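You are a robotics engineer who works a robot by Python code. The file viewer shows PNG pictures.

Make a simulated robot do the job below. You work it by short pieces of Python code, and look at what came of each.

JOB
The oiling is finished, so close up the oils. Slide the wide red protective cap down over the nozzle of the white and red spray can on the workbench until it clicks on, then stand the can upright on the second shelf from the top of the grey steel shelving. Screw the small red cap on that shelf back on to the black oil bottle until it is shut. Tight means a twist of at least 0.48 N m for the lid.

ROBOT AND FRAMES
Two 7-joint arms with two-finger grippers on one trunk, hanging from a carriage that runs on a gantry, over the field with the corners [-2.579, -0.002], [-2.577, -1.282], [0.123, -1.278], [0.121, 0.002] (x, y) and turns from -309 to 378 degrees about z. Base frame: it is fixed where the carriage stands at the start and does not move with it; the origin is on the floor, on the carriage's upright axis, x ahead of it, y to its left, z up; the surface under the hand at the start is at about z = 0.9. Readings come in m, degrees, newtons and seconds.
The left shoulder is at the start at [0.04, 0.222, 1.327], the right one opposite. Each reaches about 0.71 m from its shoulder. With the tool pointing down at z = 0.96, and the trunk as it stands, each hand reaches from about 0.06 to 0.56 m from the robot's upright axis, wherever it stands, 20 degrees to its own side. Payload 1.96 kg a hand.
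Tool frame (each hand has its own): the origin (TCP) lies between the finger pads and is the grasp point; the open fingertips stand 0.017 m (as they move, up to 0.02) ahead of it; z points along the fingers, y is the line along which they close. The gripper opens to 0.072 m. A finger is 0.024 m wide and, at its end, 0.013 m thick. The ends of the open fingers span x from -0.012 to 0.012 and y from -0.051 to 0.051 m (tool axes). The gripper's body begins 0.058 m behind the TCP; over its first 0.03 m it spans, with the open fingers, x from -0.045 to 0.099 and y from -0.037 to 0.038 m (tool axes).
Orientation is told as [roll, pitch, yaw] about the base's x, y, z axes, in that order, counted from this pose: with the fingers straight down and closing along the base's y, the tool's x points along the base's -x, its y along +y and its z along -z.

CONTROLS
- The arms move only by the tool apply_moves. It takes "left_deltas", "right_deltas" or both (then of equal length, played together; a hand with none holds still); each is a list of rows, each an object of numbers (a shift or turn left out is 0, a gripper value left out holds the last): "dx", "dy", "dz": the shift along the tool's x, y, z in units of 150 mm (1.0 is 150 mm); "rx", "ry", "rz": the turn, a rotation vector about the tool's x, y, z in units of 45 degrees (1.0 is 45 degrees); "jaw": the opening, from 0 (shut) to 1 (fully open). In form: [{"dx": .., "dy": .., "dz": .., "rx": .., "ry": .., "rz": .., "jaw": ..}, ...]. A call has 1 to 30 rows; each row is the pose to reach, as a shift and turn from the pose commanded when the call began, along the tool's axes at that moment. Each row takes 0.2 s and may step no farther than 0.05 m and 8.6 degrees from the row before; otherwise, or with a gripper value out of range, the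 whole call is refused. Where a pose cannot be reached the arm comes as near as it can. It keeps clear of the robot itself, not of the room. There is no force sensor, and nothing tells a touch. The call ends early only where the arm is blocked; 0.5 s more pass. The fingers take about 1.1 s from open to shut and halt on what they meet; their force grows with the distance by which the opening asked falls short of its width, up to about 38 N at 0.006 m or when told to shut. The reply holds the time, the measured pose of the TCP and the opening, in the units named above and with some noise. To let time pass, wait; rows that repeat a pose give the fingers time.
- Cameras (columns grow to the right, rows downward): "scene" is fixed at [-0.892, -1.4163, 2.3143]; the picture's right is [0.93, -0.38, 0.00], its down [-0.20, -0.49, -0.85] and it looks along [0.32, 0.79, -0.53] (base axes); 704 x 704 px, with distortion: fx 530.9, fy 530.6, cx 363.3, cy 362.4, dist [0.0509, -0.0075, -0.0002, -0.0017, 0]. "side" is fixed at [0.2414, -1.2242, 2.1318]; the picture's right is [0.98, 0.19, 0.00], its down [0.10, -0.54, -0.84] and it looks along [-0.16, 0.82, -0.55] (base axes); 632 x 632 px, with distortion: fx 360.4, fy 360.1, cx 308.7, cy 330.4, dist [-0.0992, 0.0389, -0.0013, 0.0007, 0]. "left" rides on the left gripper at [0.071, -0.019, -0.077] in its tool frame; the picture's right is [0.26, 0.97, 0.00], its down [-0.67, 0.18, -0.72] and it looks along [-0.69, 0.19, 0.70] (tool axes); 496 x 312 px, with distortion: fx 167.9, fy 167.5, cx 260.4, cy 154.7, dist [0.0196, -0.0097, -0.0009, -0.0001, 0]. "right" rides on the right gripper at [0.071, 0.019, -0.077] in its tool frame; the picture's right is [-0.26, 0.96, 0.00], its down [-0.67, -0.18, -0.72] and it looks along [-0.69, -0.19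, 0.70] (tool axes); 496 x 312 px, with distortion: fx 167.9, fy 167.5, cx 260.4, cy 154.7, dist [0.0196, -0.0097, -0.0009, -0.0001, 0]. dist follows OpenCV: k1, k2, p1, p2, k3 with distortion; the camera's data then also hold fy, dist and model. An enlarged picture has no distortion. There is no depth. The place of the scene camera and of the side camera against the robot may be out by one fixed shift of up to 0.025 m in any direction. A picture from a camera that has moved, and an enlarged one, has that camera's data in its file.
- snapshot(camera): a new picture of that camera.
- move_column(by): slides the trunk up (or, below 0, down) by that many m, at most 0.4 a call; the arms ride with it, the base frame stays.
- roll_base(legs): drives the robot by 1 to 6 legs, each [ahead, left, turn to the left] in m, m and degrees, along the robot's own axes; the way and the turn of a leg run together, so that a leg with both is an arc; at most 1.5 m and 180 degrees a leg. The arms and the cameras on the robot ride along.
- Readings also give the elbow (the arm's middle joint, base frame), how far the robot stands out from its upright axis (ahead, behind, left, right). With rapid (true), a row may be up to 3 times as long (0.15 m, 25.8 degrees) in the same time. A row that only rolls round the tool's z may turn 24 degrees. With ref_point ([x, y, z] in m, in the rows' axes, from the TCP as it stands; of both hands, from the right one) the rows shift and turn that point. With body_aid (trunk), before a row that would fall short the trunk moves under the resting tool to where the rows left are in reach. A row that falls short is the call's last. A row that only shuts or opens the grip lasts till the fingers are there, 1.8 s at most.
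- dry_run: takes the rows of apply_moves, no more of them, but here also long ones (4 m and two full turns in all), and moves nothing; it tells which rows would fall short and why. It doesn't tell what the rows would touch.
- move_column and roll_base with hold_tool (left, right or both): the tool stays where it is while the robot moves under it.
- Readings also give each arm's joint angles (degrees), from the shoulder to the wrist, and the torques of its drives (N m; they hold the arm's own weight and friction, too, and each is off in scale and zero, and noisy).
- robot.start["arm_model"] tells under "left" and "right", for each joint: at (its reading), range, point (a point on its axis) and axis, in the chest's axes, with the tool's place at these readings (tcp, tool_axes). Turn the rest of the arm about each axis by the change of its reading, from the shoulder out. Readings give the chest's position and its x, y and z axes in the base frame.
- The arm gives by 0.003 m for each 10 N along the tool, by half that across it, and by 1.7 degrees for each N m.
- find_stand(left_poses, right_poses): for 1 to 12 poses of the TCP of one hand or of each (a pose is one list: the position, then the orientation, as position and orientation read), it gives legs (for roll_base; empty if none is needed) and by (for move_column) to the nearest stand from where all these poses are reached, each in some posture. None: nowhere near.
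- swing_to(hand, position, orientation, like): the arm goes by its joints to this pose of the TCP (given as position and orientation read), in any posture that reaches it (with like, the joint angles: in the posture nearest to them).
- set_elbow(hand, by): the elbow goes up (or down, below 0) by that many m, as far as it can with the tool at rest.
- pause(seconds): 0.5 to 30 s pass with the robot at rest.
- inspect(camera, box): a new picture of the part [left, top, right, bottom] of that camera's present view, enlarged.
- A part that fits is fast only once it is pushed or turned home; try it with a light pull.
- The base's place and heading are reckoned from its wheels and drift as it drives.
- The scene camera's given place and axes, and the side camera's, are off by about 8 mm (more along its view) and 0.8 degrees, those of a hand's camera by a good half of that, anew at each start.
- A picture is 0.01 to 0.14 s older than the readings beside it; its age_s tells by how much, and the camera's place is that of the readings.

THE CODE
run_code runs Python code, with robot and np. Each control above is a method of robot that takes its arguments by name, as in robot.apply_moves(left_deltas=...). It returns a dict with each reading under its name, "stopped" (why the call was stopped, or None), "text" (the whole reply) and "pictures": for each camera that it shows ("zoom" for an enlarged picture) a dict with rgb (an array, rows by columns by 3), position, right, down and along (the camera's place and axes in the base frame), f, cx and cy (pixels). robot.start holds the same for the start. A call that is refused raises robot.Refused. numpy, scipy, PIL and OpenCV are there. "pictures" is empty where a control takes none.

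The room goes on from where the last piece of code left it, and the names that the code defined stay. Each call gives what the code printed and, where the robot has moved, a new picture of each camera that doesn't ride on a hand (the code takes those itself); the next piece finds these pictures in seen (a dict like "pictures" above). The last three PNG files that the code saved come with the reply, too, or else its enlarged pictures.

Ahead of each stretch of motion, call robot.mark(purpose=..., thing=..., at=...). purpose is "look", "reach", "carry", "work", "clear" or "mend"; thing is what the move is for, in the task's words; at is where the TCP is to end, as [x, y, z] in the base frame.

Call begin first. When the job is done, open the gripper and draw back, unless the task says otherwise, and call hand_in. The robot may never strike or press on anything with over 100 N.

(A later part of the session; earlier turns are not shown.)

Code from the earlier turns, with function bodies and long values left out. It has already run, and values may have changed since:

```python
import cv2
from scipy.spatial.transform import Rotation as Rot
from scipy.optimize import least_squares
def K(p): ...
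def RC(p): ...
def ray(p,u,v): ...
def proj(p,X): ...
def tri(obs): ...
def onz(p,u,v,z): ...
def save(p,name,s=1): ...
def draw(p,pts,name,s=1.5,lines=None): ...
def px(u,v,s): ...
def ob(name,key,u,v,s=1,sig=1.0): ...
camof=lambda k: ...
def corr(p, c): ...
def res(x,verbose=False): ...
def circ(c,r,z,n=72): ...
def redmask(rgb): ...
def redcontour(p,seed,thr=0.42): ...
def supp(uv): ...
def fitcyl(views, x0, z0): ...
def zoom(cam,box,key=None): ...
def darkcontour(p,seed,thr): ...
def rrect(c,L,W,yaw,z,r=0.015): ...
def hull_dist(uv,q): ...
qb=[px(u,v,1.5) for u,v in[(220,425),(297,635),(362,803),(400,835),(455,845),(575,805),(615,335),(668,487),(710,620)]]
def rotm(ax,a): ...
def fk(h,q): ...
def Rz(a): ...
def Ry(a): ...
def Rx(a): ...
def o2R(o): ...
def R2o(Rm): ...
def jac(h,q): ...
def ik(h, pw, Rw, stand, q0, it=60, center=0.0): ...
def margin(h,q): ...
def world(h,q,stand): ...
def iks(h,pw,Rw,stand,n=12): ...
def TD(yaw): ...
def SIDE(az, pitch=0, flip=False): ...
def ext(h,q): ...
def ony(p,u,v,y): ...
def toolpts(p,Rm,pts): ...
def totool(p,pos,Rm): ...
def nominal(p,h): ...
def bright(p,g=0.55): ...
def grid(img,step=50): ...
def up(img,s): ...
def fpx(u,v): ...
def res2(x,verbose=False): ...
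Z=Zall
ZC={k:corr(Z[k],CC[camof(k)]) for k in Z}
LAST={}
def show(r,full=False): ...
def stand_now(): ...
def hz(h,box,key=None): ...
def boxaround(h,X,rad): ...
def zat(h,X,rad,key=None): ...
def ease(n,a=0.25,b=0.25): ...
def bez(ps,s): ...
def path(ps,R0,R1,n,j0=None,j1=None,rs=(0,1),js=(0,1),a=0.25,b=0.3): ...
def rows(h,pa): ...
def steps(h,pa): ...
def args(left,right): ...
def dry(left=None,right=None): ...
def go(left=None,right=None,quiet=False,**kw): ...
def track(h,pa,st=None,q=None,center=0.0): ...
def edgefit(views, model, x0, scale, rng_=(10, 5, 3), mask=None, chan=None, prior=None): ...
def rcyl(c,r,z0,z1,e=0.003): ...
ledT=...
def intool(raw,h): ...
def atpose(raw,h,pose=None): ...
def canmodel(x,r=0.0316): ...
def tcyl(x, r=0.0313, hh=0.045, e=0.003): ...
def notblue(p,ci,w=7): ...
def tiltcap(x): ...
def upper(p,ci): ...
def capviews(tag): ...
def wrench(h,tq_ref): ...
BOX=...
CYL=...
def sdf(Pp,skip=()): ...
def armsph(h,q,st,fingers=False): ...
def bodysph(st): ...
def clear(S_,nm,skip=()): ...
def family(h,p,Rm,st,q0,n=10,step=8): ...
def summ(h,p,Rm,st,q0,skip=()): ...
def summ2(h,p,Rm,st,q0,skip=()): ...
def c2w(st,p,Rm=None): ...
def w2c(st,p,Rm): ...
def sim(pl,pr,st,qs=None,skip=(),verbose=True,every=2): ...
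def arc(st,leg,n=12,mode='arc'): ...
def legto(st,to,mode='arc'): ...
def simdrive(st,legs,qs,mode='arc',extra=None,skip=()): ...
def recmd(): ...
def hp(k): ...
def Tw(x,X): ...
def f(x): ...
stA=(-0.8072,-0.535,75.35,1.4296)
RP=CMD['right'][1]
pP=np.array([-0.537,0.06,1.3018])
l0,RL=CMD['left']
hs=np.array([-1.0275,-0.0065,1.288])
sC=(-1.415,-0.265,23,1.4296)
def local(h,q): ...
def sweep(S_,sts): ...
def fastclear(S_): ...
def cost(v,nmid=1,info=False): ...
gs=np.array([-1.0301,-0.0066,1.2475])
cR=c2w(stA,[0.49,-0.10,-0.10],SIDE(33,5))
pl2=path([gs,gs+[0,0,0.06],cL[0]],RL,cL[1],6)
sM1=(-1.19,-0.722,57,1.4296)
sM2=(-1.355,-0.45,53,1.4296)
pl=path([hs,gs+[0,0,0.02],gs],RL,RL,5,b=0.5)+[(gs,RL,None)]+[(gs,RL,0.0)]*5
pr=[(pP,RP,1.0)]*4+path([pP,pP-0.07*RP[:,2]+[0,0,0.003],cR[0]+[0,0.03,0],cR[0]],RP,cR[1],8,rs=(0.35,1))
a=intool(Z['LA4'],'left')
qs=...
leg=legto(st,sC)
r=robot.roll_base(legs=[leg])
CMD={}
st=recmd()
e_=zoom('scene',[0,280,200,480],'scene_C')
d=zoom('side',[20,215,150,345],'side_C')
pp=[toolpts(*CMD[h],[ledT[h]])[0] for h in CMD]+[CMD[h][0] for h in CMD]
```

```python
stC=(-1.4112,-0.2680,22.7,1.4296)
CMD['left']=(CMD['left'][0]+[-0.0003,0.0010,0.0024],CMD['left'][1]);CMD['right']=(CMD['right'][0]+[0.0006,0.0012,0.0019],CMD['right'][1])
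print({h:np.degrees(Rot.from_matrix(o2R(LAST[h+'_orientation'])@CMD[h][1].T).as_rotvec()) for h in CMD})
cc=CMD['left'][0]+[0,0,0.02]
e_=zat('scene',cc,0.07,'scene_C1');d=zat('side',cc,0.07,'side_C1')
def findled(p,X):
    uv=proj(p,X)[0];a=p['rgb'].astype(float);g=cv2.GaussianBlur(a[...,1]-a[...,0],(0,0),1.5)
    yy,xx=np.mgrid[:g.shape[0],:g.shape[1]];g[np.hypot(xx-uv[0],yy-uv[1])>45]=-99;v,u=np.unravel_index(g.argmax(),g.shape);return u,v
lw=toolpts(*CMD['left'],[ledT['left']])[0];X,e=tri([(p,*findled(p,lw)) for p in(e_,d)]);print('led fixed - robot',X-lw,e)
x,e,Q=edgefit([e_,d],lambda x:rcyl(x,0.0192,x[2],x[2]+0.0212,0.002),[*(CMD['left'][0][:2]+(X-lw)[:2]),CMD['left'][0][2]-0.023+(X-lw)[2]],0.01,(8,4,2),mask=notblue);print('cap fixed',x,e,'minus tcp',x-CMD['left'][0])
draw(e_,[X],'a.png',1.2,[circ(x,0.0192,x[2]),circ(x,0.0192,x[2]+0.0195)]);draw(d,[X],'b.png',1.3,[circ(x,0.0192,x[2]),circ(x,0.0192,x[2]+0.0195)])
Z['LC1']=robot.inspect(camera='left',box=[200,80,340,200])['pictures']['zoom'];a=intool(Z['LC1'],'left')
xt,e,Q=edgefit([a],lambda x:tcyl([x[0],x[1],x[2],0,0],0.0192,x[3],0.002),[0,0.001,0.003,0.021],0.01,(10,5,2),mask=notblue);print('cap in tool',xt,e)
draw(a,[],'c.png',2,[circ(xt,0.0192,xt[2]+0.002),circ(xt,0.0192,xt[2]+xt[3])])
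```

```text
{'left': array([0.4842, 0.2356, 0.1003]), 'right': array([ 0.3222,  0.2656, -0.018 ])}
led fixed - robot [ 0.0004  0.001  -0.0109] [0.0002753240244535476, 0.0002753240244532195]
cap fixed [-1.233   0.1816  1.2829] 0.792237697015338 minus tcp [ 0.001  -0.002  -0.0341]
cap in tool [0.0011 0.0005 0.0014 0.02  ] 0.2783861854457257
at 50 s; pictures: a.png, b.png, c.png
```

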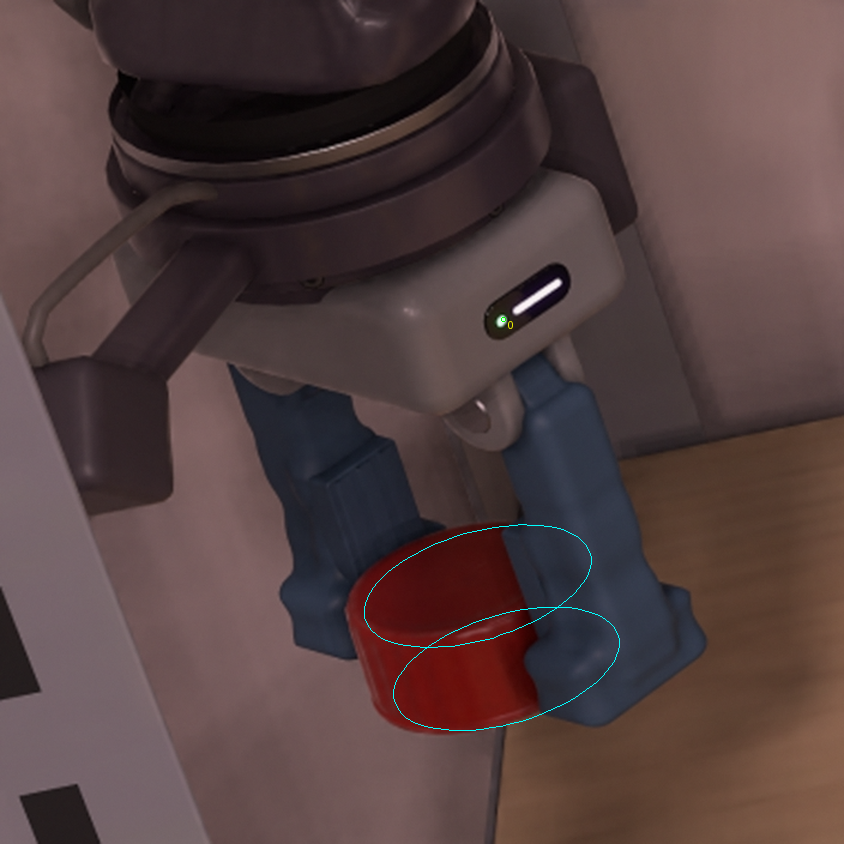

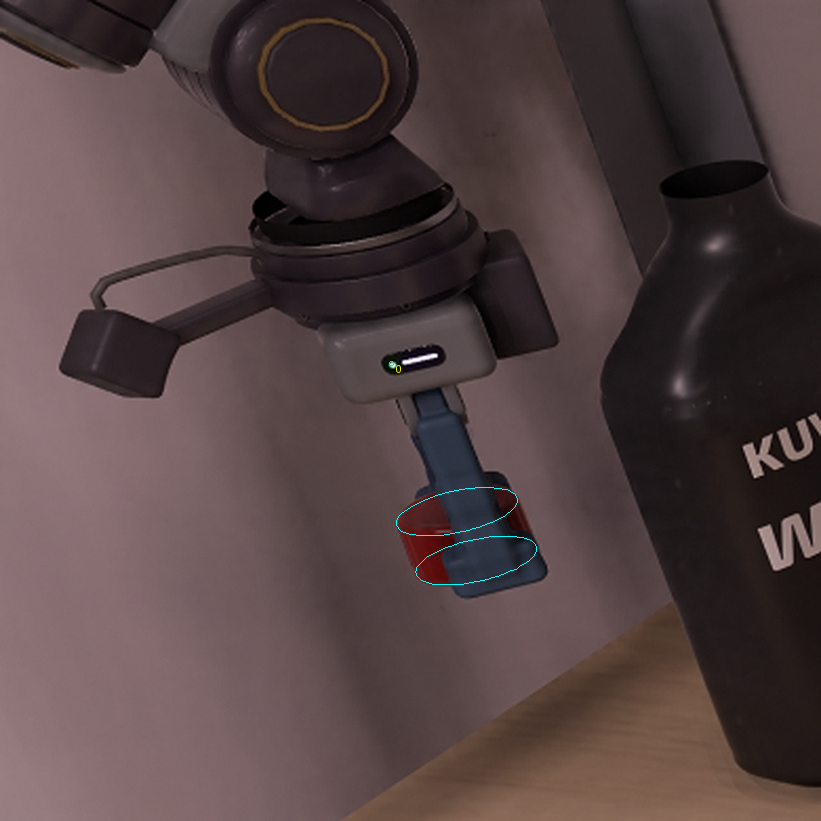

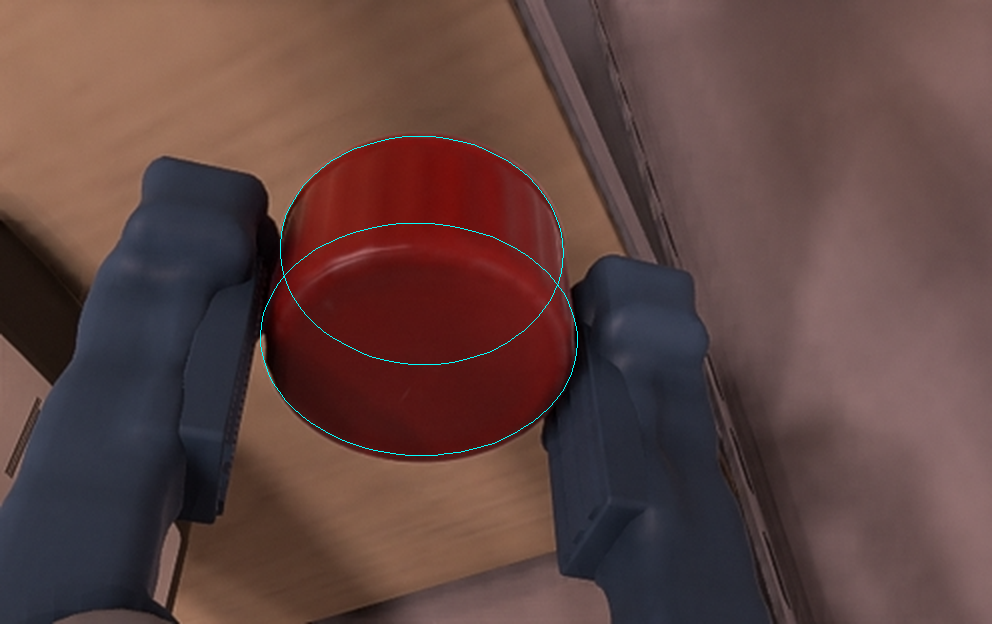

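```python
DZ=0.010
for k in('shelf2','top','topitems','handle','spout','bottle'): BOX[k]=([*BOX[k][0][:2],BOX[k][0][2]+DZ],[*BOX[k][1][:2],BOX[k][1][2]+DZ])
for k in list(CYL): CYL[k]=(CYL[k][0],CYL[k][1],CYL[k][2]+DZ,CYL[k][3]+DZ)
mo=np.array([-1.1058,0.2104,1.438]);CYL['neck']=(mo[:2],0.03,1.38,1.438)
l0,RL0=CMD['left'];yaw0=R2o(RL0)[2];print(yaw0)
def lpath(yaw1,n=26):
    hv=mo+[0,0,0.040];s=ease(n,0.15,0.2);sp=np.r_[ease(18,0.2,0.5),np.ones(n-18)]
    Pp=bez([l0,l0+[0,0,0.13],[-1.21,0.195,1.49],hv],sp)
    return [(p,TD(yaw0+(yaw1-yaw0)*u),None) for p,u in zip(Pp,s)]
pl=lpath(208)
RB=SIDE(86,5);dB=RB[:,2];fc=mo[:2]-0.0587*np.array([np.cos(np.radians(86)),np.sin(np.radians(86))]);pre=np.r_[fc,1.335]-0.045*dB
r0,RR0=CMD['right']
pr=path([r0,[-1.03,-0.12,1.34],pre-0.12*dB,pre],RR0,RB,16,rs=(0,0.8),b=0.4)
qs=sim(pl,pr,stC,every=2);dry(pl,pr)
```

```text
47.7005228250711
0  l [166  31   2 114  42 -42 -11]  (0.05, 'finger', 'bottle') r [ 87  54  71 120 -19  30  80]  (0.098, 'finger', 'shelf2') LR 0.315
2  l [169  29   4 110  48 -49  -5] !! (0.045, 'finger', 'bottle') r [ 87  52  71 123 -19  32  78]  (0.094, 'finger', 'shelf2') LR 0.315
4  l [169  29  10 102  60 -55   0] !! (0.035, 'finger', 'bottle') r [ 87  45  72 126 -19  35  77]  (0.093, 'finger', 'shelf2') LR 0.268
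6  l [168  24  10  93  65 -62   8]  (0.027, 'finger', 'neck') r [ 87  36  73 124 -18  37  78]  (0.091, 'hand', 'shelf2') LR 0.228
8  l [163  18   9  83  69 -69  14]  (0.014, 'finger', 'neck') r [ 87  26  75 117 -14  35  82]  (0.073, 'hand', 'postL') LR 0.205
10  l [156  12   6  70  72 -76  21]  (0.016, 'finger', 'neck') r [ 87  15  76 106 -11  28  85]  (0.057, 'hand', 'postL') LR 0.171
12  l [147   5  -3  57  72 -87  30]  (0.022, 'finger', 'neck') r [86  5 78 94 -9 26 87]  (0.045, 'wrist', 'postL') LR 0.134
14  l [139   1 -11  46  68 -97  44]  (0.022, 'finger', 'neck') r [85 -1 78 86 -8 23 88]  (0.028, 'finger', 'bottle') LR 0.119
16  l [ 133    0  -17   38   65 -104   60]  (0.022, 'finger', 'neck') r [85 -1 78 84 -8 23 88]  (0.025, 'finger', 'bottle') LR 0.114
18  l [ 130   -1  -20   35   66 -107   71]  (0.022, 'finger', 'neck') r [85 -1 78 84 -8 23 88]  (0.025, 'finger', 'bottle') LR 0.110
20  l [ 129   -1  -24   33   68 -111   83]  (0.022, 'finger', 'neck') r [85 -1 78 84 -8 23 88]  (0.025, 'finger', 'bottle') LR 0.110
22  l [ 127   -2  -27   32   69 -114   94]  (0.022, 'finger', 'neck') r [85 -1 78 84 -8 23 88]  (0.025, 'finger', 'bottle') LR 0.112
24  l [ 127   -2  -27   31   69 -114  101]  (0.022, 'finger', 'neck') r [85 -1 78 84 -8 23 88]  (0.025, 'finger', 'bottle') LR 0.114
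25  l [ 127   -2  -27   31   69 -114  102]  (0.022, 'finger', 'neck') r [85 -1 78 84 -8 23 88]  (0.025, 'finger', 'bottle') LR 0.115
worst {'left': (0.013, 'finger', 'neck'), 'right': (0.025, 'finger', 'bottle')}
left 26 steps [0.0228 7.0637]
right 16 steps [0.03   3.0991]
every row is in reach
at 50 s; pictures: scene, side
```

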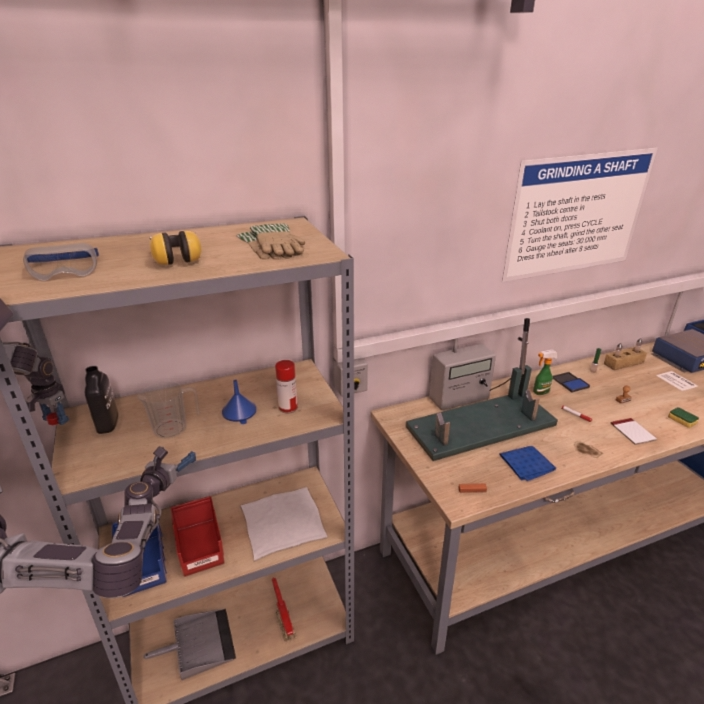

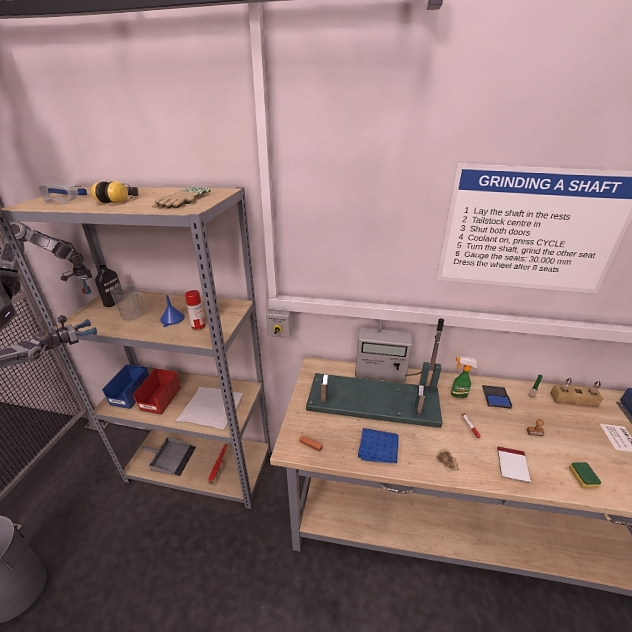

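```python
for z,st in[(0.040,stC),(0.008,stC),(0.040,stC[:3]+(1.465,))]:
    print(z,st,clear(*bodysph(st)))
    for q in family('left',mo+[0,0,z],TD(110),st,[145,5,-8,55,15,-92,60],6,14):print('  ',q.round(),clear(*armsph('left',q,st)),world('left',q,st)[2][3].round(3))
# how well does plain tracking foretell the robot's elbow under a spin?
for yaw in(150,208,240,270):
    print(yaw,robot.dry_run(left_deltas=rows('left',lpath(yaw,30)))['text'])
```

```text
0.04 (-1.4112, -0.268, 22.7, 1.4296) (0.046, 'body', 'postL')
   [139.  17.  -9.  42. -58. -98. 128.] (0.049, 'wrist', 'postBL') [-1.321  0.097  1.599]
   [143.  13. -14.  50. -47. -92. 115.] (0.054, 'wrist', 'top') [-1.326  0.08   1.615]
   [146.  10. -15.  55. -34. -89. 103.] (0.053, 'wrist', 'top') [-1.328  0.067  1.625]
   [147.   9. -14.  58. -20. -88.  91.] (0.052, 'wrist', 'top') [-1.33   0.058  1.631]
   [148.   8. -12.  60.  -6. -88.  79.] (0.051, 'wrist', 'top') [-1.329  0.051  1.634]
   [148.   7. -10.  59.   8. -88.  68.] (0.051, 'wrist', 'top') [-1.326  0.047  1.634]
   [147.   6.  -8.  58.  22. -88.  56.] (0.052, 'wrist', 'top') [-1.319  0.045  1.631]
   [144.   5.  -6.  54.  35. -90.  44.] (0.047, 'elbow', 'postL') [-1.31   0.043  1.624]
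   [141.   3.  -7.  49.  48. -93.  31.] (0.04, 'elbow', 'postL') [-1.296  0.041  1.614]
   [136.   1. -12.  41.  60. -99.  19.] (0.034, 'elbow', 'postL') [-1.278  0.04   1.596]
   [ 129.   -1.  -23.   34.   67. -110.    7.] (0.034, 'elbow', 'postL') [-1.261  0.042  1.574]
0.008 (-1.4112, -0.268, 22.7, 1.4296) (0.046, 'body', 'postL')
   [142.  10. -22.  55. -55. -83. 119.] (0.052, 'hand', 'neck') [-1.318  0.075  1.613]
   [144.   8. -21.  60. -42. -82. 107.] (0.052, 'hand', 'neck') [-1.322  0.063  1.623]
   [146.   7. -18.  64. -28. -81.  96.] (0.052, 'hand', 'neck') [-1.325  0.056  1.629]
   [148.   7. -15.  66. -14. -81.  85.] (0.052, 'hand', 'neck') [-1.327  0.051  1.633]
   [148.   7. -11.  66.  -0. -81.  74.] (0.052, 'hand', 'neck') [-1.328  0.049  1.634]
   [148.   7.  -8.  66.  14. -81.  64.] (0.052, 'hand', 'neck') [-1.326  0.049  1.633]
   [146.   7.  -4.  64.  28. -81.  53.] (0.052, 'hand', 'neck') [-1.321  0.05   1.629]
   [144.   7.  -1.  60.  41. -82.  41.] (0.052, 'hand', 'neck') [-1.313  0.05   1.623]
   [141.   6.   1.  55.  55. -83.  29.] (0.051, 'elbow', 'postL') [-1.301  0.051  1.613]
   [136.   4.  -1.  47.  67. -87.  17.] (0.044, 'elbow', 'postL') [-1.284  0.049  1.598]
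   [131.   2.  -9.  40.  76. -96.   5.] (0.038, 'elbow', 'postL') [-1.266  0.046  1.579]
0.04 (-1.4112, -0.268, 22.7, 1.465) (0.046, 'body', 'postL')
   [142.  10. -22.  56. -55. -82. 118.] (0.044, 'wrist', 'top') [-1.317  0.073  1.649]
   [144.   8. -21.  61. -41. -81. 106.] (0.043, 'wrist', 'top') [-1.321  0.062  1.658]
   [146.   7. -19.  64. -28. -81.  95.] (0.043, 'wrist', 'top') [-1.325  0.055  1.665]
   [148.   7. -15.  66. -14. -80.  85.] (0.042, 'wrist', 'top') [-1.327  0.051  1.668]
   [148.   7. -11.  67.   0. -80.  74.] (0.042, 'wrist', 'top') [-1.328  0.049  1.67 ]
   [148.   7.  -7.  66.  14. -80.  63.] (0.042, 'wrist', 'top') [-1.326  0.049  1.668]
   [146.   8.  -3.  64.  28. -81.  52.] (0.043, 'wrist', 'top') [-1.321  0.05   1.665]
   [144.   8.  -0.  61.  42. -81.  41.] (0.043, 'wrist', 'top') [-1.313  0.052  1.658]
   [141.   7.   2.  55.  55. -82.  29.] (0.045, 'wrist', 'top') [-1.302  0.052  1.649]
   [136.   5.   0.  48.  68. -86.  17.] (0.046, 'elbow', 'postL') [-1.285  0.05   1.634]
   [131.   2.  -7.  40.  76. -94.   5.] (0.04, 'elbow', 'postL') [-1.267  0.047  1.615]
150 every row is in reach
208 every row is in reach
240 every row is in reach
270 every row is in reach
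at 50 s; pictures: scene, side
```

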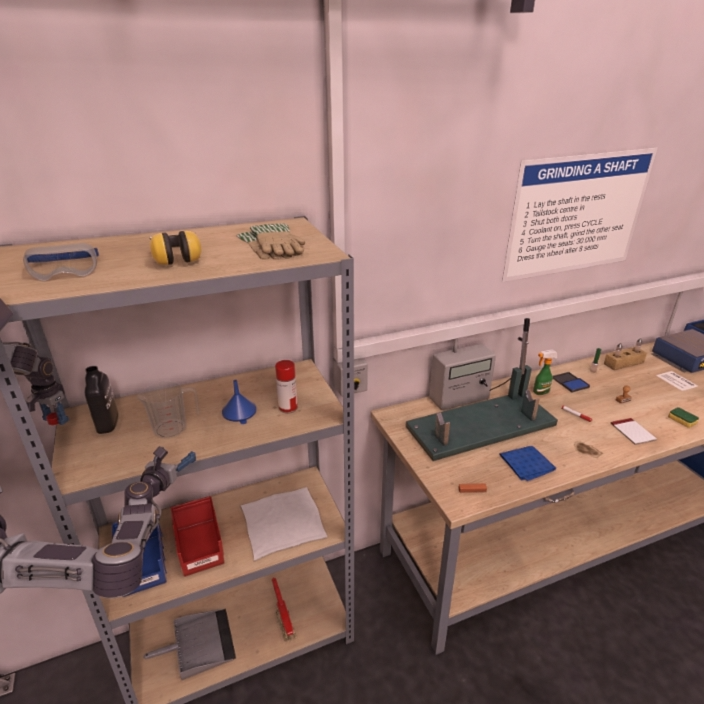

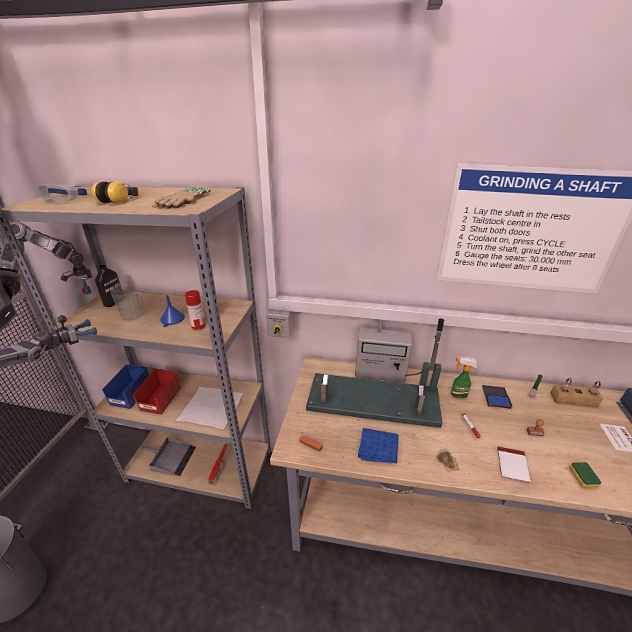

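```python
def lpath(yaw1,n=27):
    hv=mo+[0,0,0.040];s=ease(n,0.2,0.15);sp=np.r_[ease(20,0.15,0.5),np.ones(n-20)]
    Pp=bez([l0,l0+[0.005,0,0.16],[-1.215,0.19,1.495],hv],sp)
    return [(p,TD(yaw0+(yaw1-yaw0)*u),None) for p,u in zip(Pp,s)]
pl=lpath(225)
print([(round(np.linalg.norm(p[:2]-mo[:2]),3),round(p[2]-0.0225-mo[2],3)) for p,_,_ in pl[4:20]])
qs=sim(pl,pr,stC,verbose=False);dry(pl,pr)
robot.mark(purpose='carry',thing='small red cap over the black oil bottle (right hand reaches for the bottle)',at=pl[-1][0].tolist())
r=go(pl,pr)
Z['RD']=robot.inspect(camera='right',box=[110,0,410,240])['pictures']['zoom']
bl=[rrect(mo,0.1175,0.0619,86,z,0.0193) for z in(1.23,1.335,1.375)]
c=hp('RD');c['rgb']=bright(c,0.6);draw(c,[],'a.png',2,bl)
Z['LD']=robot.inspect(camera='left',box=[190,10,350,190])['pictures']['zoom'];a=hp('LD');a['rgb']=bright(a,0.6);draw(a,[],'b.png',2,[circ(mo,0.0165,mo[2])])
e_=zoom('scene',[60,330,125,395],'scene_D');d=zoom('side',[78,238,122,282],'side_D')
save(np.hstack([e_['rgb'][:632],d['rgb']]),'c.png')
```

```text
[(np.float64(0.124), np.float64(-0.047)), (np.float64(0.12), np.float64(-0.03)), (np.float64(0.116), np.float64(-0.015)), (np.float64(0.11), np.float64(-0.004)), (np.float64(0.103), np.float64(0.006)), (np.float64(0.095), np.float64(0.013)), (np.float64(0.085), np.float64(0.018)), (np.float64(0.074), np.float64(0.021)), (np.float64(0.062), np.float64(0.022)), (np.float64(0.049), np.float64(0.023)), (np.float64(0.037), np.float64(0.022)), (np.float64(0.025), np.float64(0.021)), (np.float64(0.015), np.float64(0.02)), (np.float64(0.007), np.float64(0.018)), (np.float64(0.002), np.float64(0.018)), (np.float64(0.0), np.float64(0.018))]
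worst {'left': (0.022, 'finger', 'neck'), 'right': (0.025, 'finger', 'bottle')}
left 27 steps [0.0252 7.5235]
right 16 steps [0.03   3.0991]
every row is in reach
t 55.6 stopped None base [-1.4104, -0.2708, 22.7] chest [-1.4117, -0.2676, 1.4291]
 left: p [-1.1047, 0.2094, 1.4755] o [-0.6, -0.1, -134.9] gap 0.0396 q [134.5, 0.1, -13.3, 40.4, 60.3, -100.1, 132.9] elbow [-1.2739, 0.0377, 1.591] | err [ 0.0011 -0.001  -0.0025] [0.4 0.5 0.1]
    tq [13.32, -1.28, -0.96, -4.19, -0.06, 0.09, 0.1]
 right: p [-1.1142, 0.1077, 1.3418] o [-3.3, 85.3, -97.0] gap 0.0721 q [85.7, -0.8, 78.3, 85.2, -8.3, 22.8, 88.6] elbow [-1.0613, -0.331, 1.4046] | err [-0.0012  0.0006  0.0029] [0.3 0.2 0.3]
    tq [11.65, -0.34, 8.2, 0.6, -1.73, -0.05, 0.03]
["left joints allow a turn about the tool's z of: [360.0, -50.0]", "right joints allow a turn about the tool's z of: [140.0, -310.0]"]
at 56 s; pictures: scene, side, a.png, b.png, c.png
```

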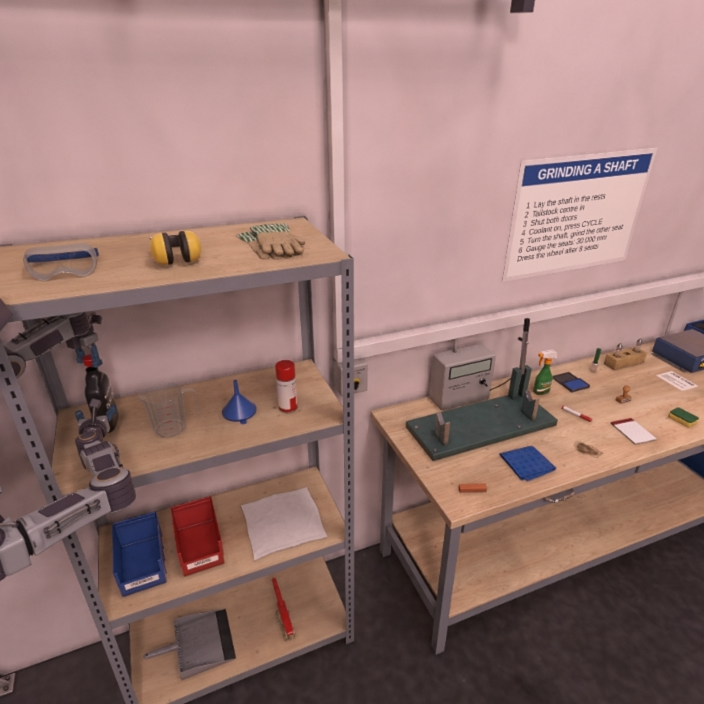

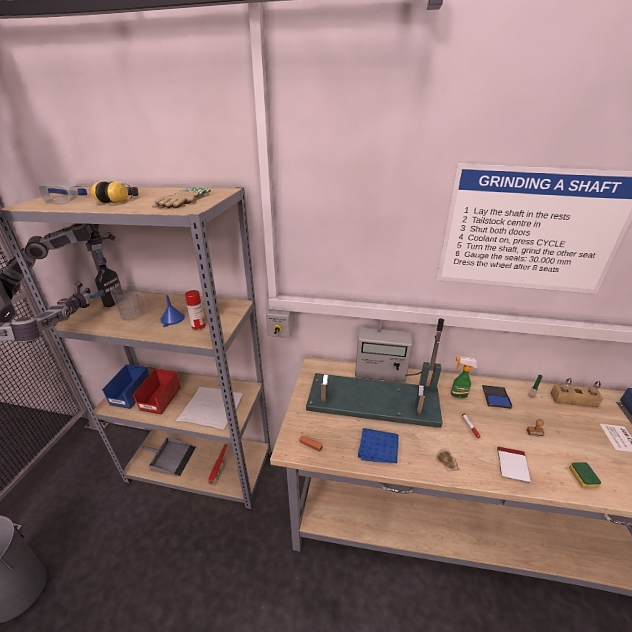

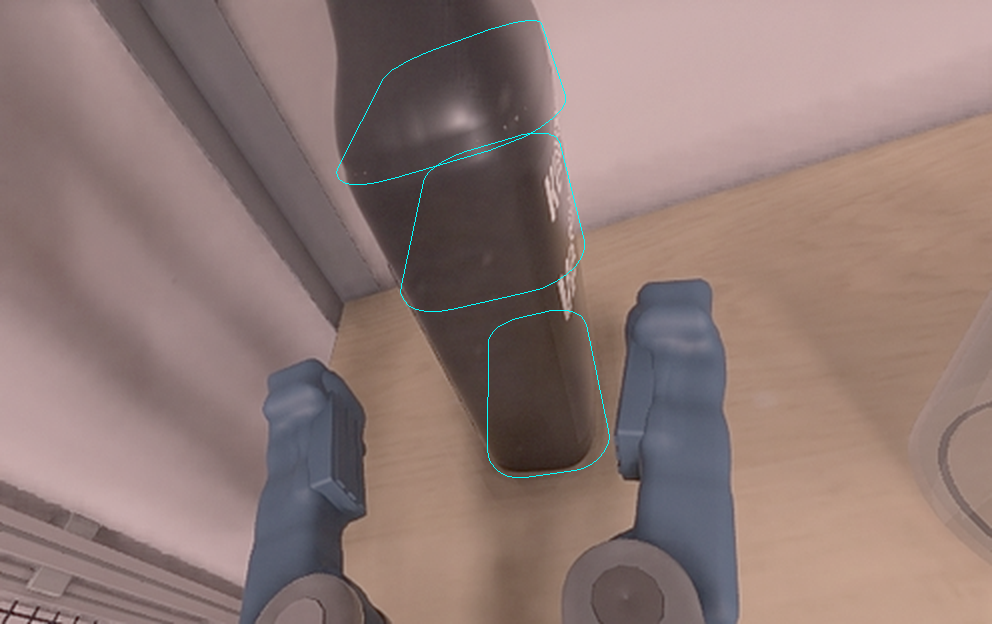

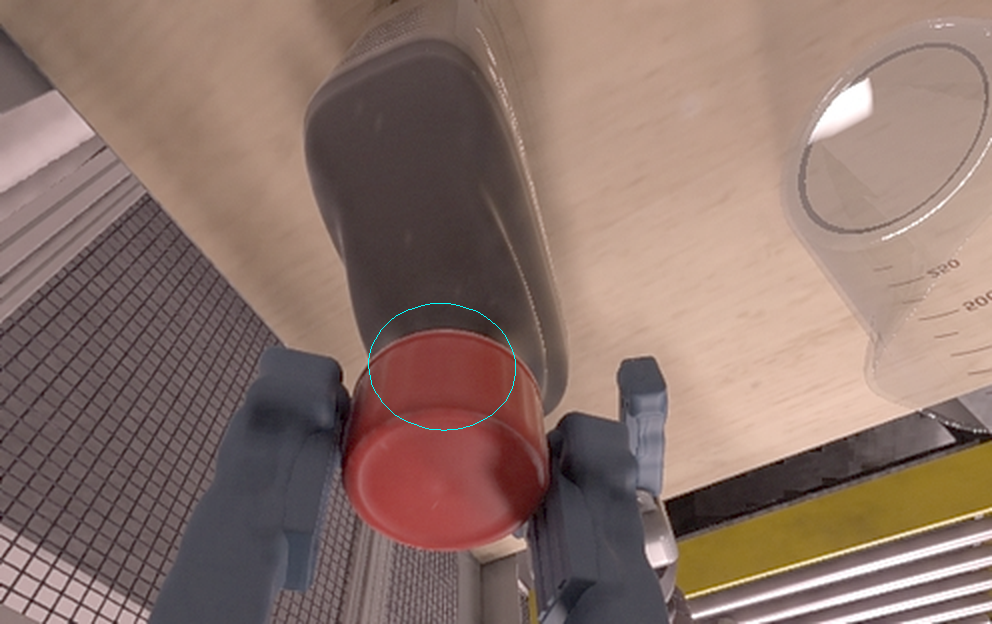

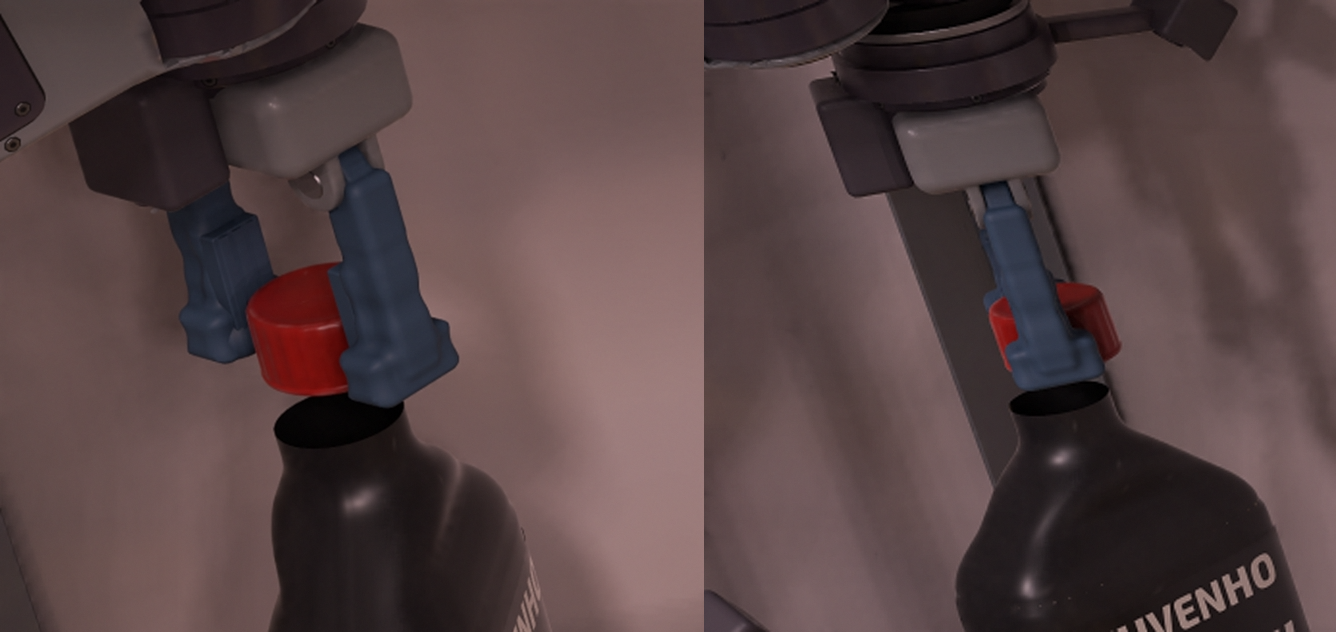

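```python
for h in CMD: CMD[h]=(np.array(LAST[h+'_position']),o2R(LAST[h+'_orientation']))
c=hp('RD');a=hp('LD')
def bsec(cx,cy,L,W,yaw,n,m,z,k=64):
    t=np.linspace(0,2*np.pi,k+1);u=L/2*np.sign(np.cos(t))*np.abs(np.cos(t))**(2/n);v=W/2*np.sign(np.sin(t))*np.abs(np.sin(t))**(2/n);v=v*(1-m*(2*u/L)**2)
    cs,sn=np.cos(np.radians(yaw)),np.sin(np.radians(yaw));return np.c_[cx+cs*u-sn*v,cy+sn*u+cs*v,np.full(k+1,z)]
def bmodel(x,z0=1.23): return np.vstack([bsec(x[0],x[1],x[2]-0.005,x[3]-0.005,x[4],6,x[5],z0),bsec(*x[:5],6,x[5],z0+0.008),bsec(*x[:5],6,x[5],z0+0.147)])
def shift(p,dv):
    q=dict(p);q['position']=p['position']+dv;return q
# fixed cameras alone, for the shape
vs=[ZC['scene_b2'],ZC['side_b2']]
def lowmask(p,ci): return ci[1]>proj(p,[-1.1,0.16,1.36])[0][1]+15 and not(p is vs[1] and ci[0]>385)
qa2=[px(u,v,1.4) for u,v in[(254,440),(320,668),(392,878),(430,926),(490,922),(560,912),(600,893),(655,790),(670,700),(620,490),(565,285)]]
qc=[px(u,v,2) for u,v in[(350,190),(410,305),(470,418),(500,465),(545,470),(580,462),(593,435),(582,290),(565,160)]]
def f(x):
    return np.r_[hull_dist(proj(vs[0],bmodel(x,1.219)),qa2)/2,hull_dist(proj(vs[1],bmodel(x,1.219)),qb)/2,hull_dist(proj(c,bmodel([x[0]+x[6],x[1]+x[7],*x[2:6]],1.219+x[8])),qc),x[6]/0.004,x[7]/0.003,(x[8]-0.010)/0.002,(x[0]+1.1054)/0.001,(x[1]-0.2114)/0.003]
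s=least_squares(f,[-1.1054,0.21,0.117,0.062,86,0.1,0,0,0.01],x_scale=[.01,.01,.01,.01,10,.1,.01,.01,.01]);xb=s.x;print(xb,f(xb).round(1))
xr=[xb[0]+xb[6],xb[1]+xb[7],*xb[2:6]];print('robot frame',xr)
cb=dict(c);cb['rgb']=bright(c,0.6);draw(cb,[],'a.png',2,[bsec(*xr[:5],6,xr[5],z+xb[8]) for z in(1.222,1.325,1.366)])
ab=dict(a);ab['rgb']=bright(a,0.45);draw(ab,[],'b.png',2,[bsec(*xr[:5],6,xr[5],z+xb[8]) for z in(1.222,1.366)])
sec=bsec(0,0,*xb[2:4],0,6,xb[5],0,400)
for dd in(0.005,0.01,0.015,0.02,0.025,0.03,0.035):print(dd,round(2*np.interp(-xb[2]/2+dd,sec[200:100:-1,0],sec[200:100:-1,1]),4))
```

```text
[-1.1042  0.2109  0.1164  0.0631 81.3467  0.1989 -0.0027  0.0026  0.0082] [ 0.2  1.6 -1.1 -0.  -0.3 -0.3 -0.4  0.8  0.9 -0.1  0.2 -0.   0.5 -0.2  0.3  0.   1.  -0.4  0.5 -0.1 -0.7 -0.3 -0.3 -0.3  0.5  0.5  0.1 -1.5 -0.7
 -0.7  0.9 -0.9  1.2 -0.2]
robot frame [np.float64(-1.1068996254432981), np.float64(0.21351210220478678), np.float64(0.11637236610353928), np.float64(0.06310502050210512), np.float64(81.3466556828355), np.float64(0.1988587865112545)]
0.005 0.0455
0.01 0.0511
0.015 0.0545
0.02 0.0569
0.025 0.0587
0.03 0.06
0.035 0.0611
at 56 s; pictures: a.png, b.png
```

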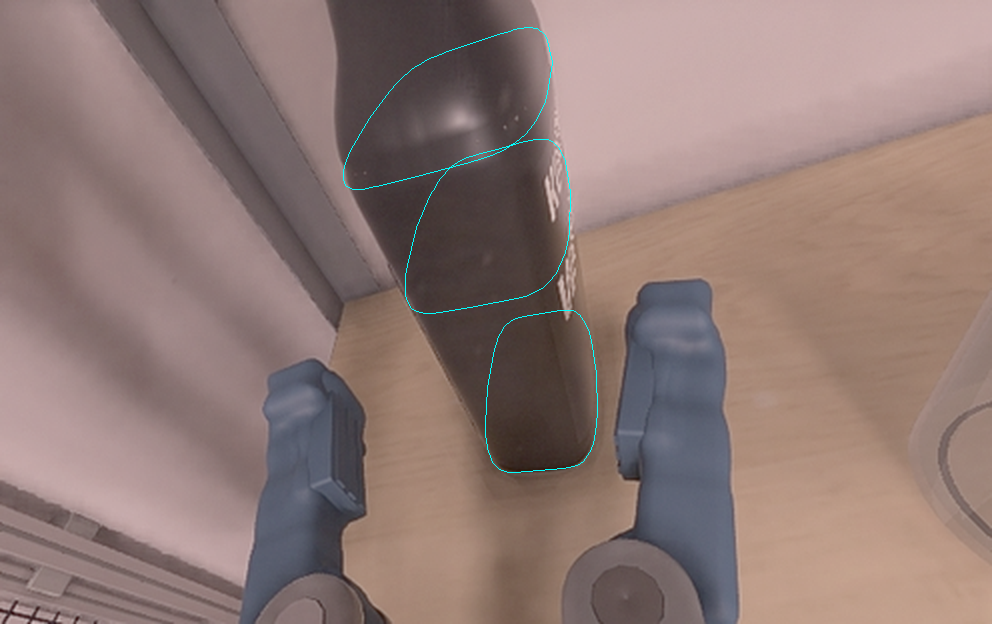

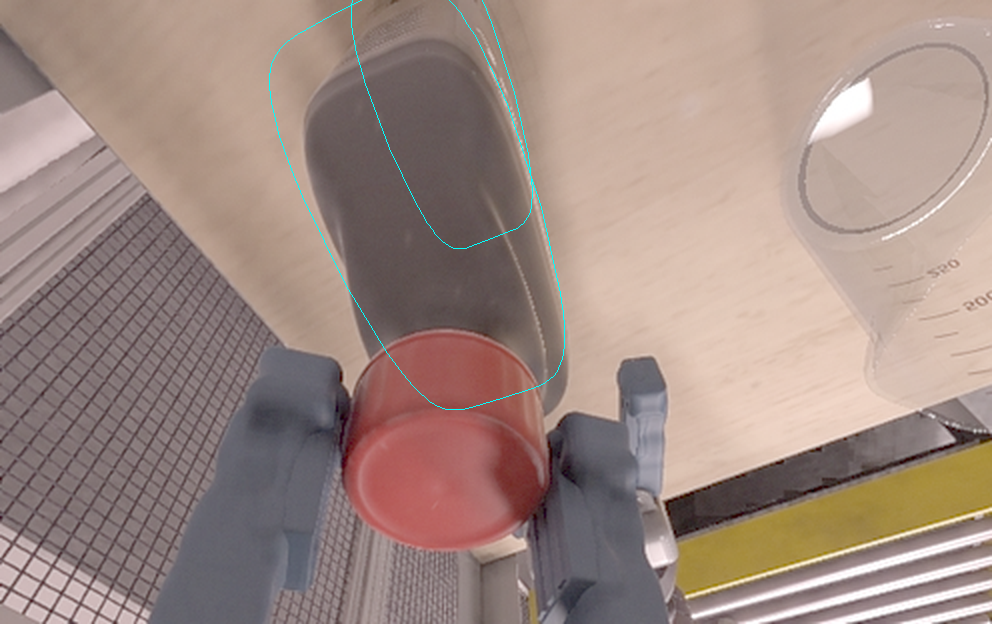

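```python
Z['LD2']=robot.inspect(camera='left',box=[190,0,340,130])['pictures']['zoom'];a2=hp('LD2')
qd=[px(u,v,2) for u,v in[(305,130),(312,185),(318,92),(352,52),(563,320),(568,370),(530,120)]]
def f(x):
    Xr=bmodel([x[0]+x[6],x[1]+x[7],*x[2:6]],1.219+x[8])
    return np.r_[hull_dist(proj(vs[0],bmodel(x,1.219)),qa2)/2,hull_dist(proj(vs[1],bmodel(x,1.219)),qb)/2,hull_dist(proj(c,Xr),qc),hull_dist(proj(a,Xr+[x[9],x[10],0]),qd)/1.5,x[6]/0.004,x[7]/0.003,(x[8]-0.010)/0.002,(x[0]+1.1054)/0.002,(x[1]-0.2114)/0.01,x[9]/0.002,x[10]/0.002]
s=least_squares(f,np.r_[xb,0,0],x_scale=[.01,.01,.01,.01,10,.1,.01,.01,.01,.01,.01],loss='soft_l1');xb=s.x;print(xb,f(xb).round(1))
xr=np.array([xb[0]+xb[6],xb[1]+xb[7],*xb[2:6]]);print('robot frame',xr)
draw(cb,[],'a.png',2,[bsec(*xr[:5],6,xr[5],z+xb[8]) for z in(1.222,1.325,1.366)])
ab=dict(a2);ab['rgb']=bright(a2,0.6);draw(ab,[],'b.png',2,[bsec(*xr[:5],6,xr[5],z+xb[8])+[xb[9],xb[10],0] for z in(1.222,1.366)])
draw(vs[1],[],'c.png',1.3,[bsec(*xb[:5],6,xb[5],z) for z in(1.222,1.366)])
```

```text
[-1.1039  0.2103  0.1158  0.0623 79.9553  0.2247 -0.0024  0.0017  0.0086 -0.0015 -0.0099] [ 0.5  1.8 -0.8  0.  -0.4 -0.5  0.6  1.   0.3 -0.5 -0.2  0.1  0.6 -0.1  0.3 -0.1  1.3  0.1  1.   0.4 -0.5 -0.1 -0.1 -0.6 -0.2  0.6  0.7 -1.8 -1.1
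 -0.4  0.1  0.1 -0.5 -1.5 -0.6  2.4 -0.6  0.6 -0.7  0.7 -0.1 -0.7 -4.9]
robot frame [-1.1063  0.2121  0.1158  0.0623 79.9553  0.2247]
at 56 s; pictures: a.png, b.png, c.png
```

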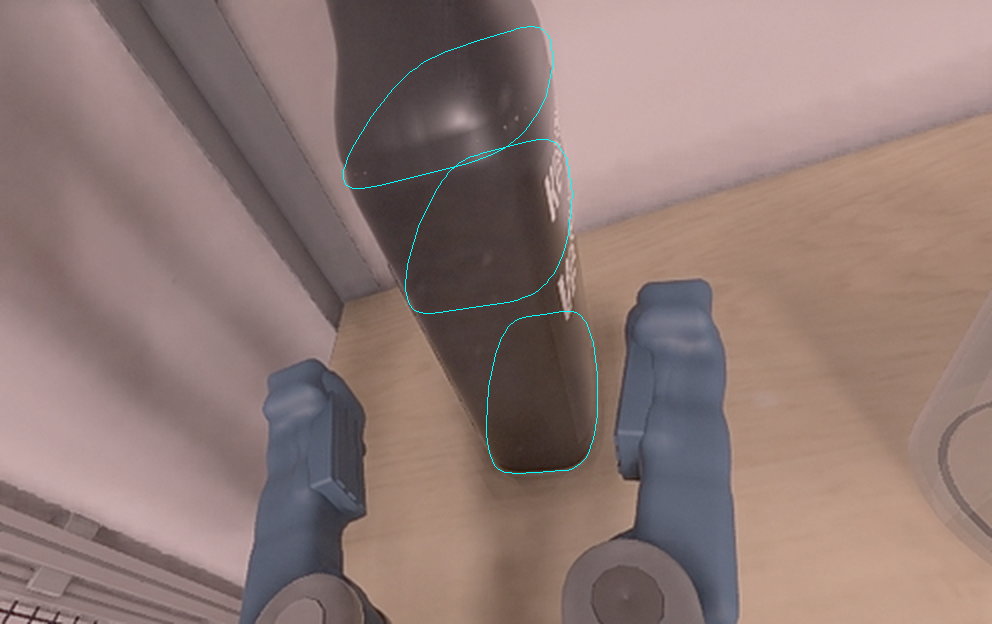

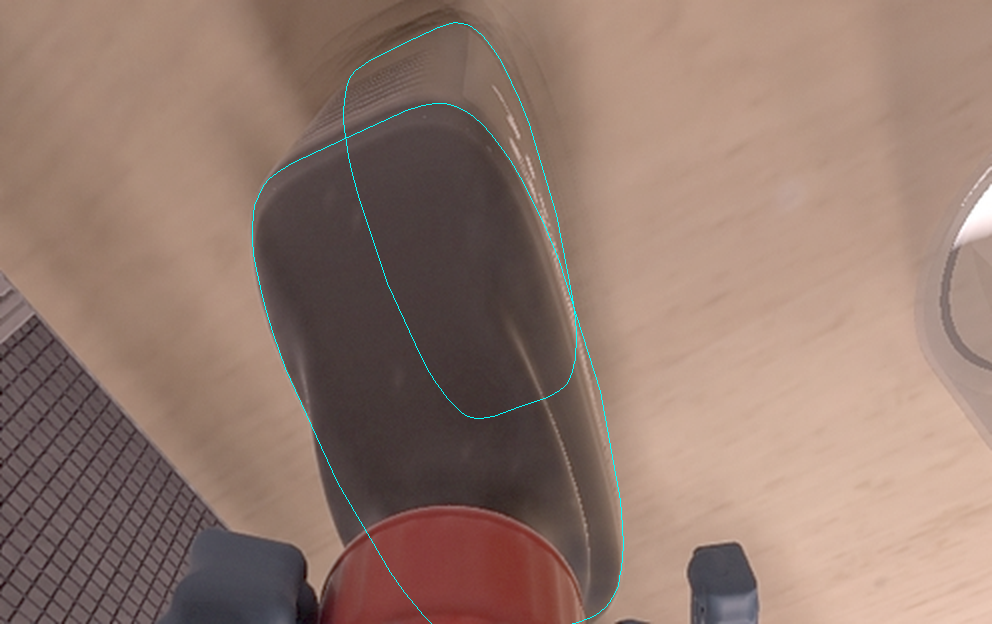

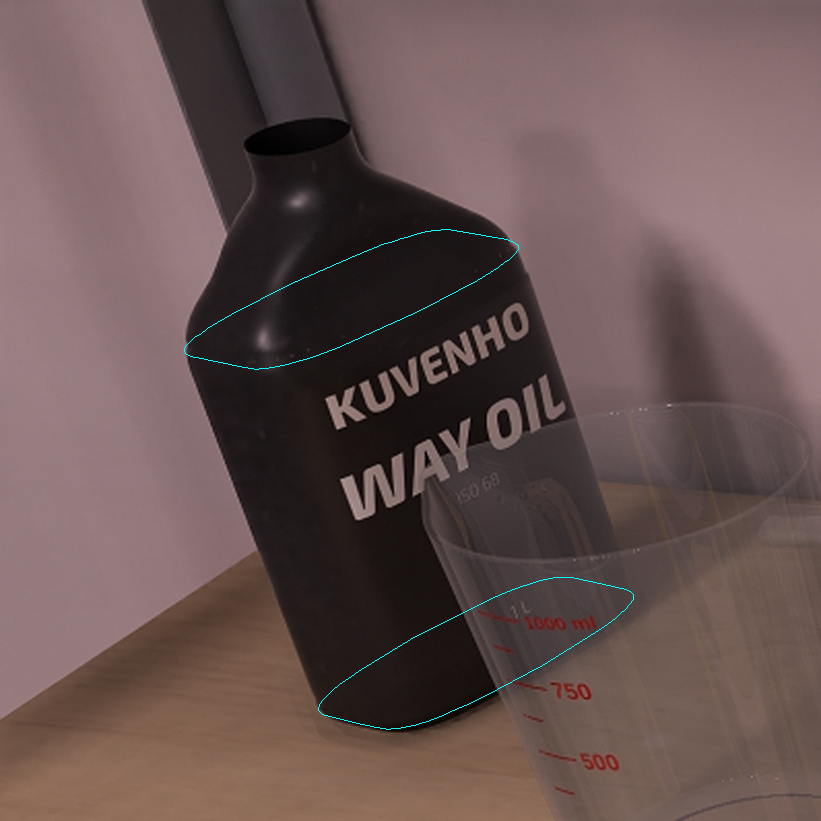

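```python
RB=SIDE(82,5);dB=RB[:,2];gB=np.array([-1.1127,0.1758,1.333])
r0,RR0=CMD['right']
pr=path([r0,gB-0.05*dB,gB-0.025*dB,gB],RR0,RB,7,rs=(0,0.6),b=0.5)+[(gB,RB,0.0)]
sim(None,pr,stC,skip=('bottle','neck'),every=3);dry(None,pr)
robot.mark(purpose='reach',thing='black oil bottle, to hold it',at=gB.tolist())
r=go(None,pr)
Z['RE']=robot.inspect(camera='right',box=[110,0,410,240])['pictures']['zoom'];save(bright(Z['RE'],0.6),'a.png',2)
e_=zoom('scene',[62,335,120,393],'scene_E');d=zoom('side',[80,240,120,280],'side_E')
save(bright(e_,0.7),'b.png',1.4);save(bright(d,0.7),'c.png',1.5)
```

```text
0  r [85 -3 78 83 -8 23 89]  (0.042, 'wrist', 'postL')
3  r [ 84 -13  79  70  -7  24  89]  (0.036, 'wrist', 'postL')
6  r [ 82 -19  79  58  -6  18  90]  (0.042, 'wrist', 'postL')
7  r [ 82 -19  79  58  -6  18  90]  (0.042, 'wrist', 'postL')
worst {'right': (0.034, 'wrist', 'postL')}
right 8 steps [0.0139 1.4099]
every row is in reach
t 58.6 stopped None base [-1.4104, -0.2708, 22.7] chest [-1.4117, -0.2676, 1.4291]
 left: p [-1.1048, 0.2095, 1.4754] o [-0.6, -0.1, -135.0] gap 0.0396 q [134.5, 0.2, -13.3, 40.4, 60.3, -100.1, 132.9] elbow [-1.2748, 0.0409, 1.5938] | err [-0.0001  0.0001 -0.0001] [-0.   0.  -0.1]
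    tq [12.84, -1.81, -1.22, -4.41, 0.01, 0.02, 0.05]
 right: p [-1.1106, 0.1747, 1.3327] o [0.5, 84.8, -97.7] gap 0.0569 q [82.6, -18.3, 79.2, 59.1, -5.9, 18.9, 89.9] elbow [-1.1139, -0.2663, 1.3929] | err [ 0.0021 -0.0011 -0.0003] [-0.2 -0.  -0.2]
    tq [11.73, -1.4, 6.82, 0.74, -1.48, -0.02, 0.09]
["right joints allow a turn about the tool's z of: [130.0, -290.0]"]
at 59 s; pictures: scene, side, a.png, b.png, c.png
```

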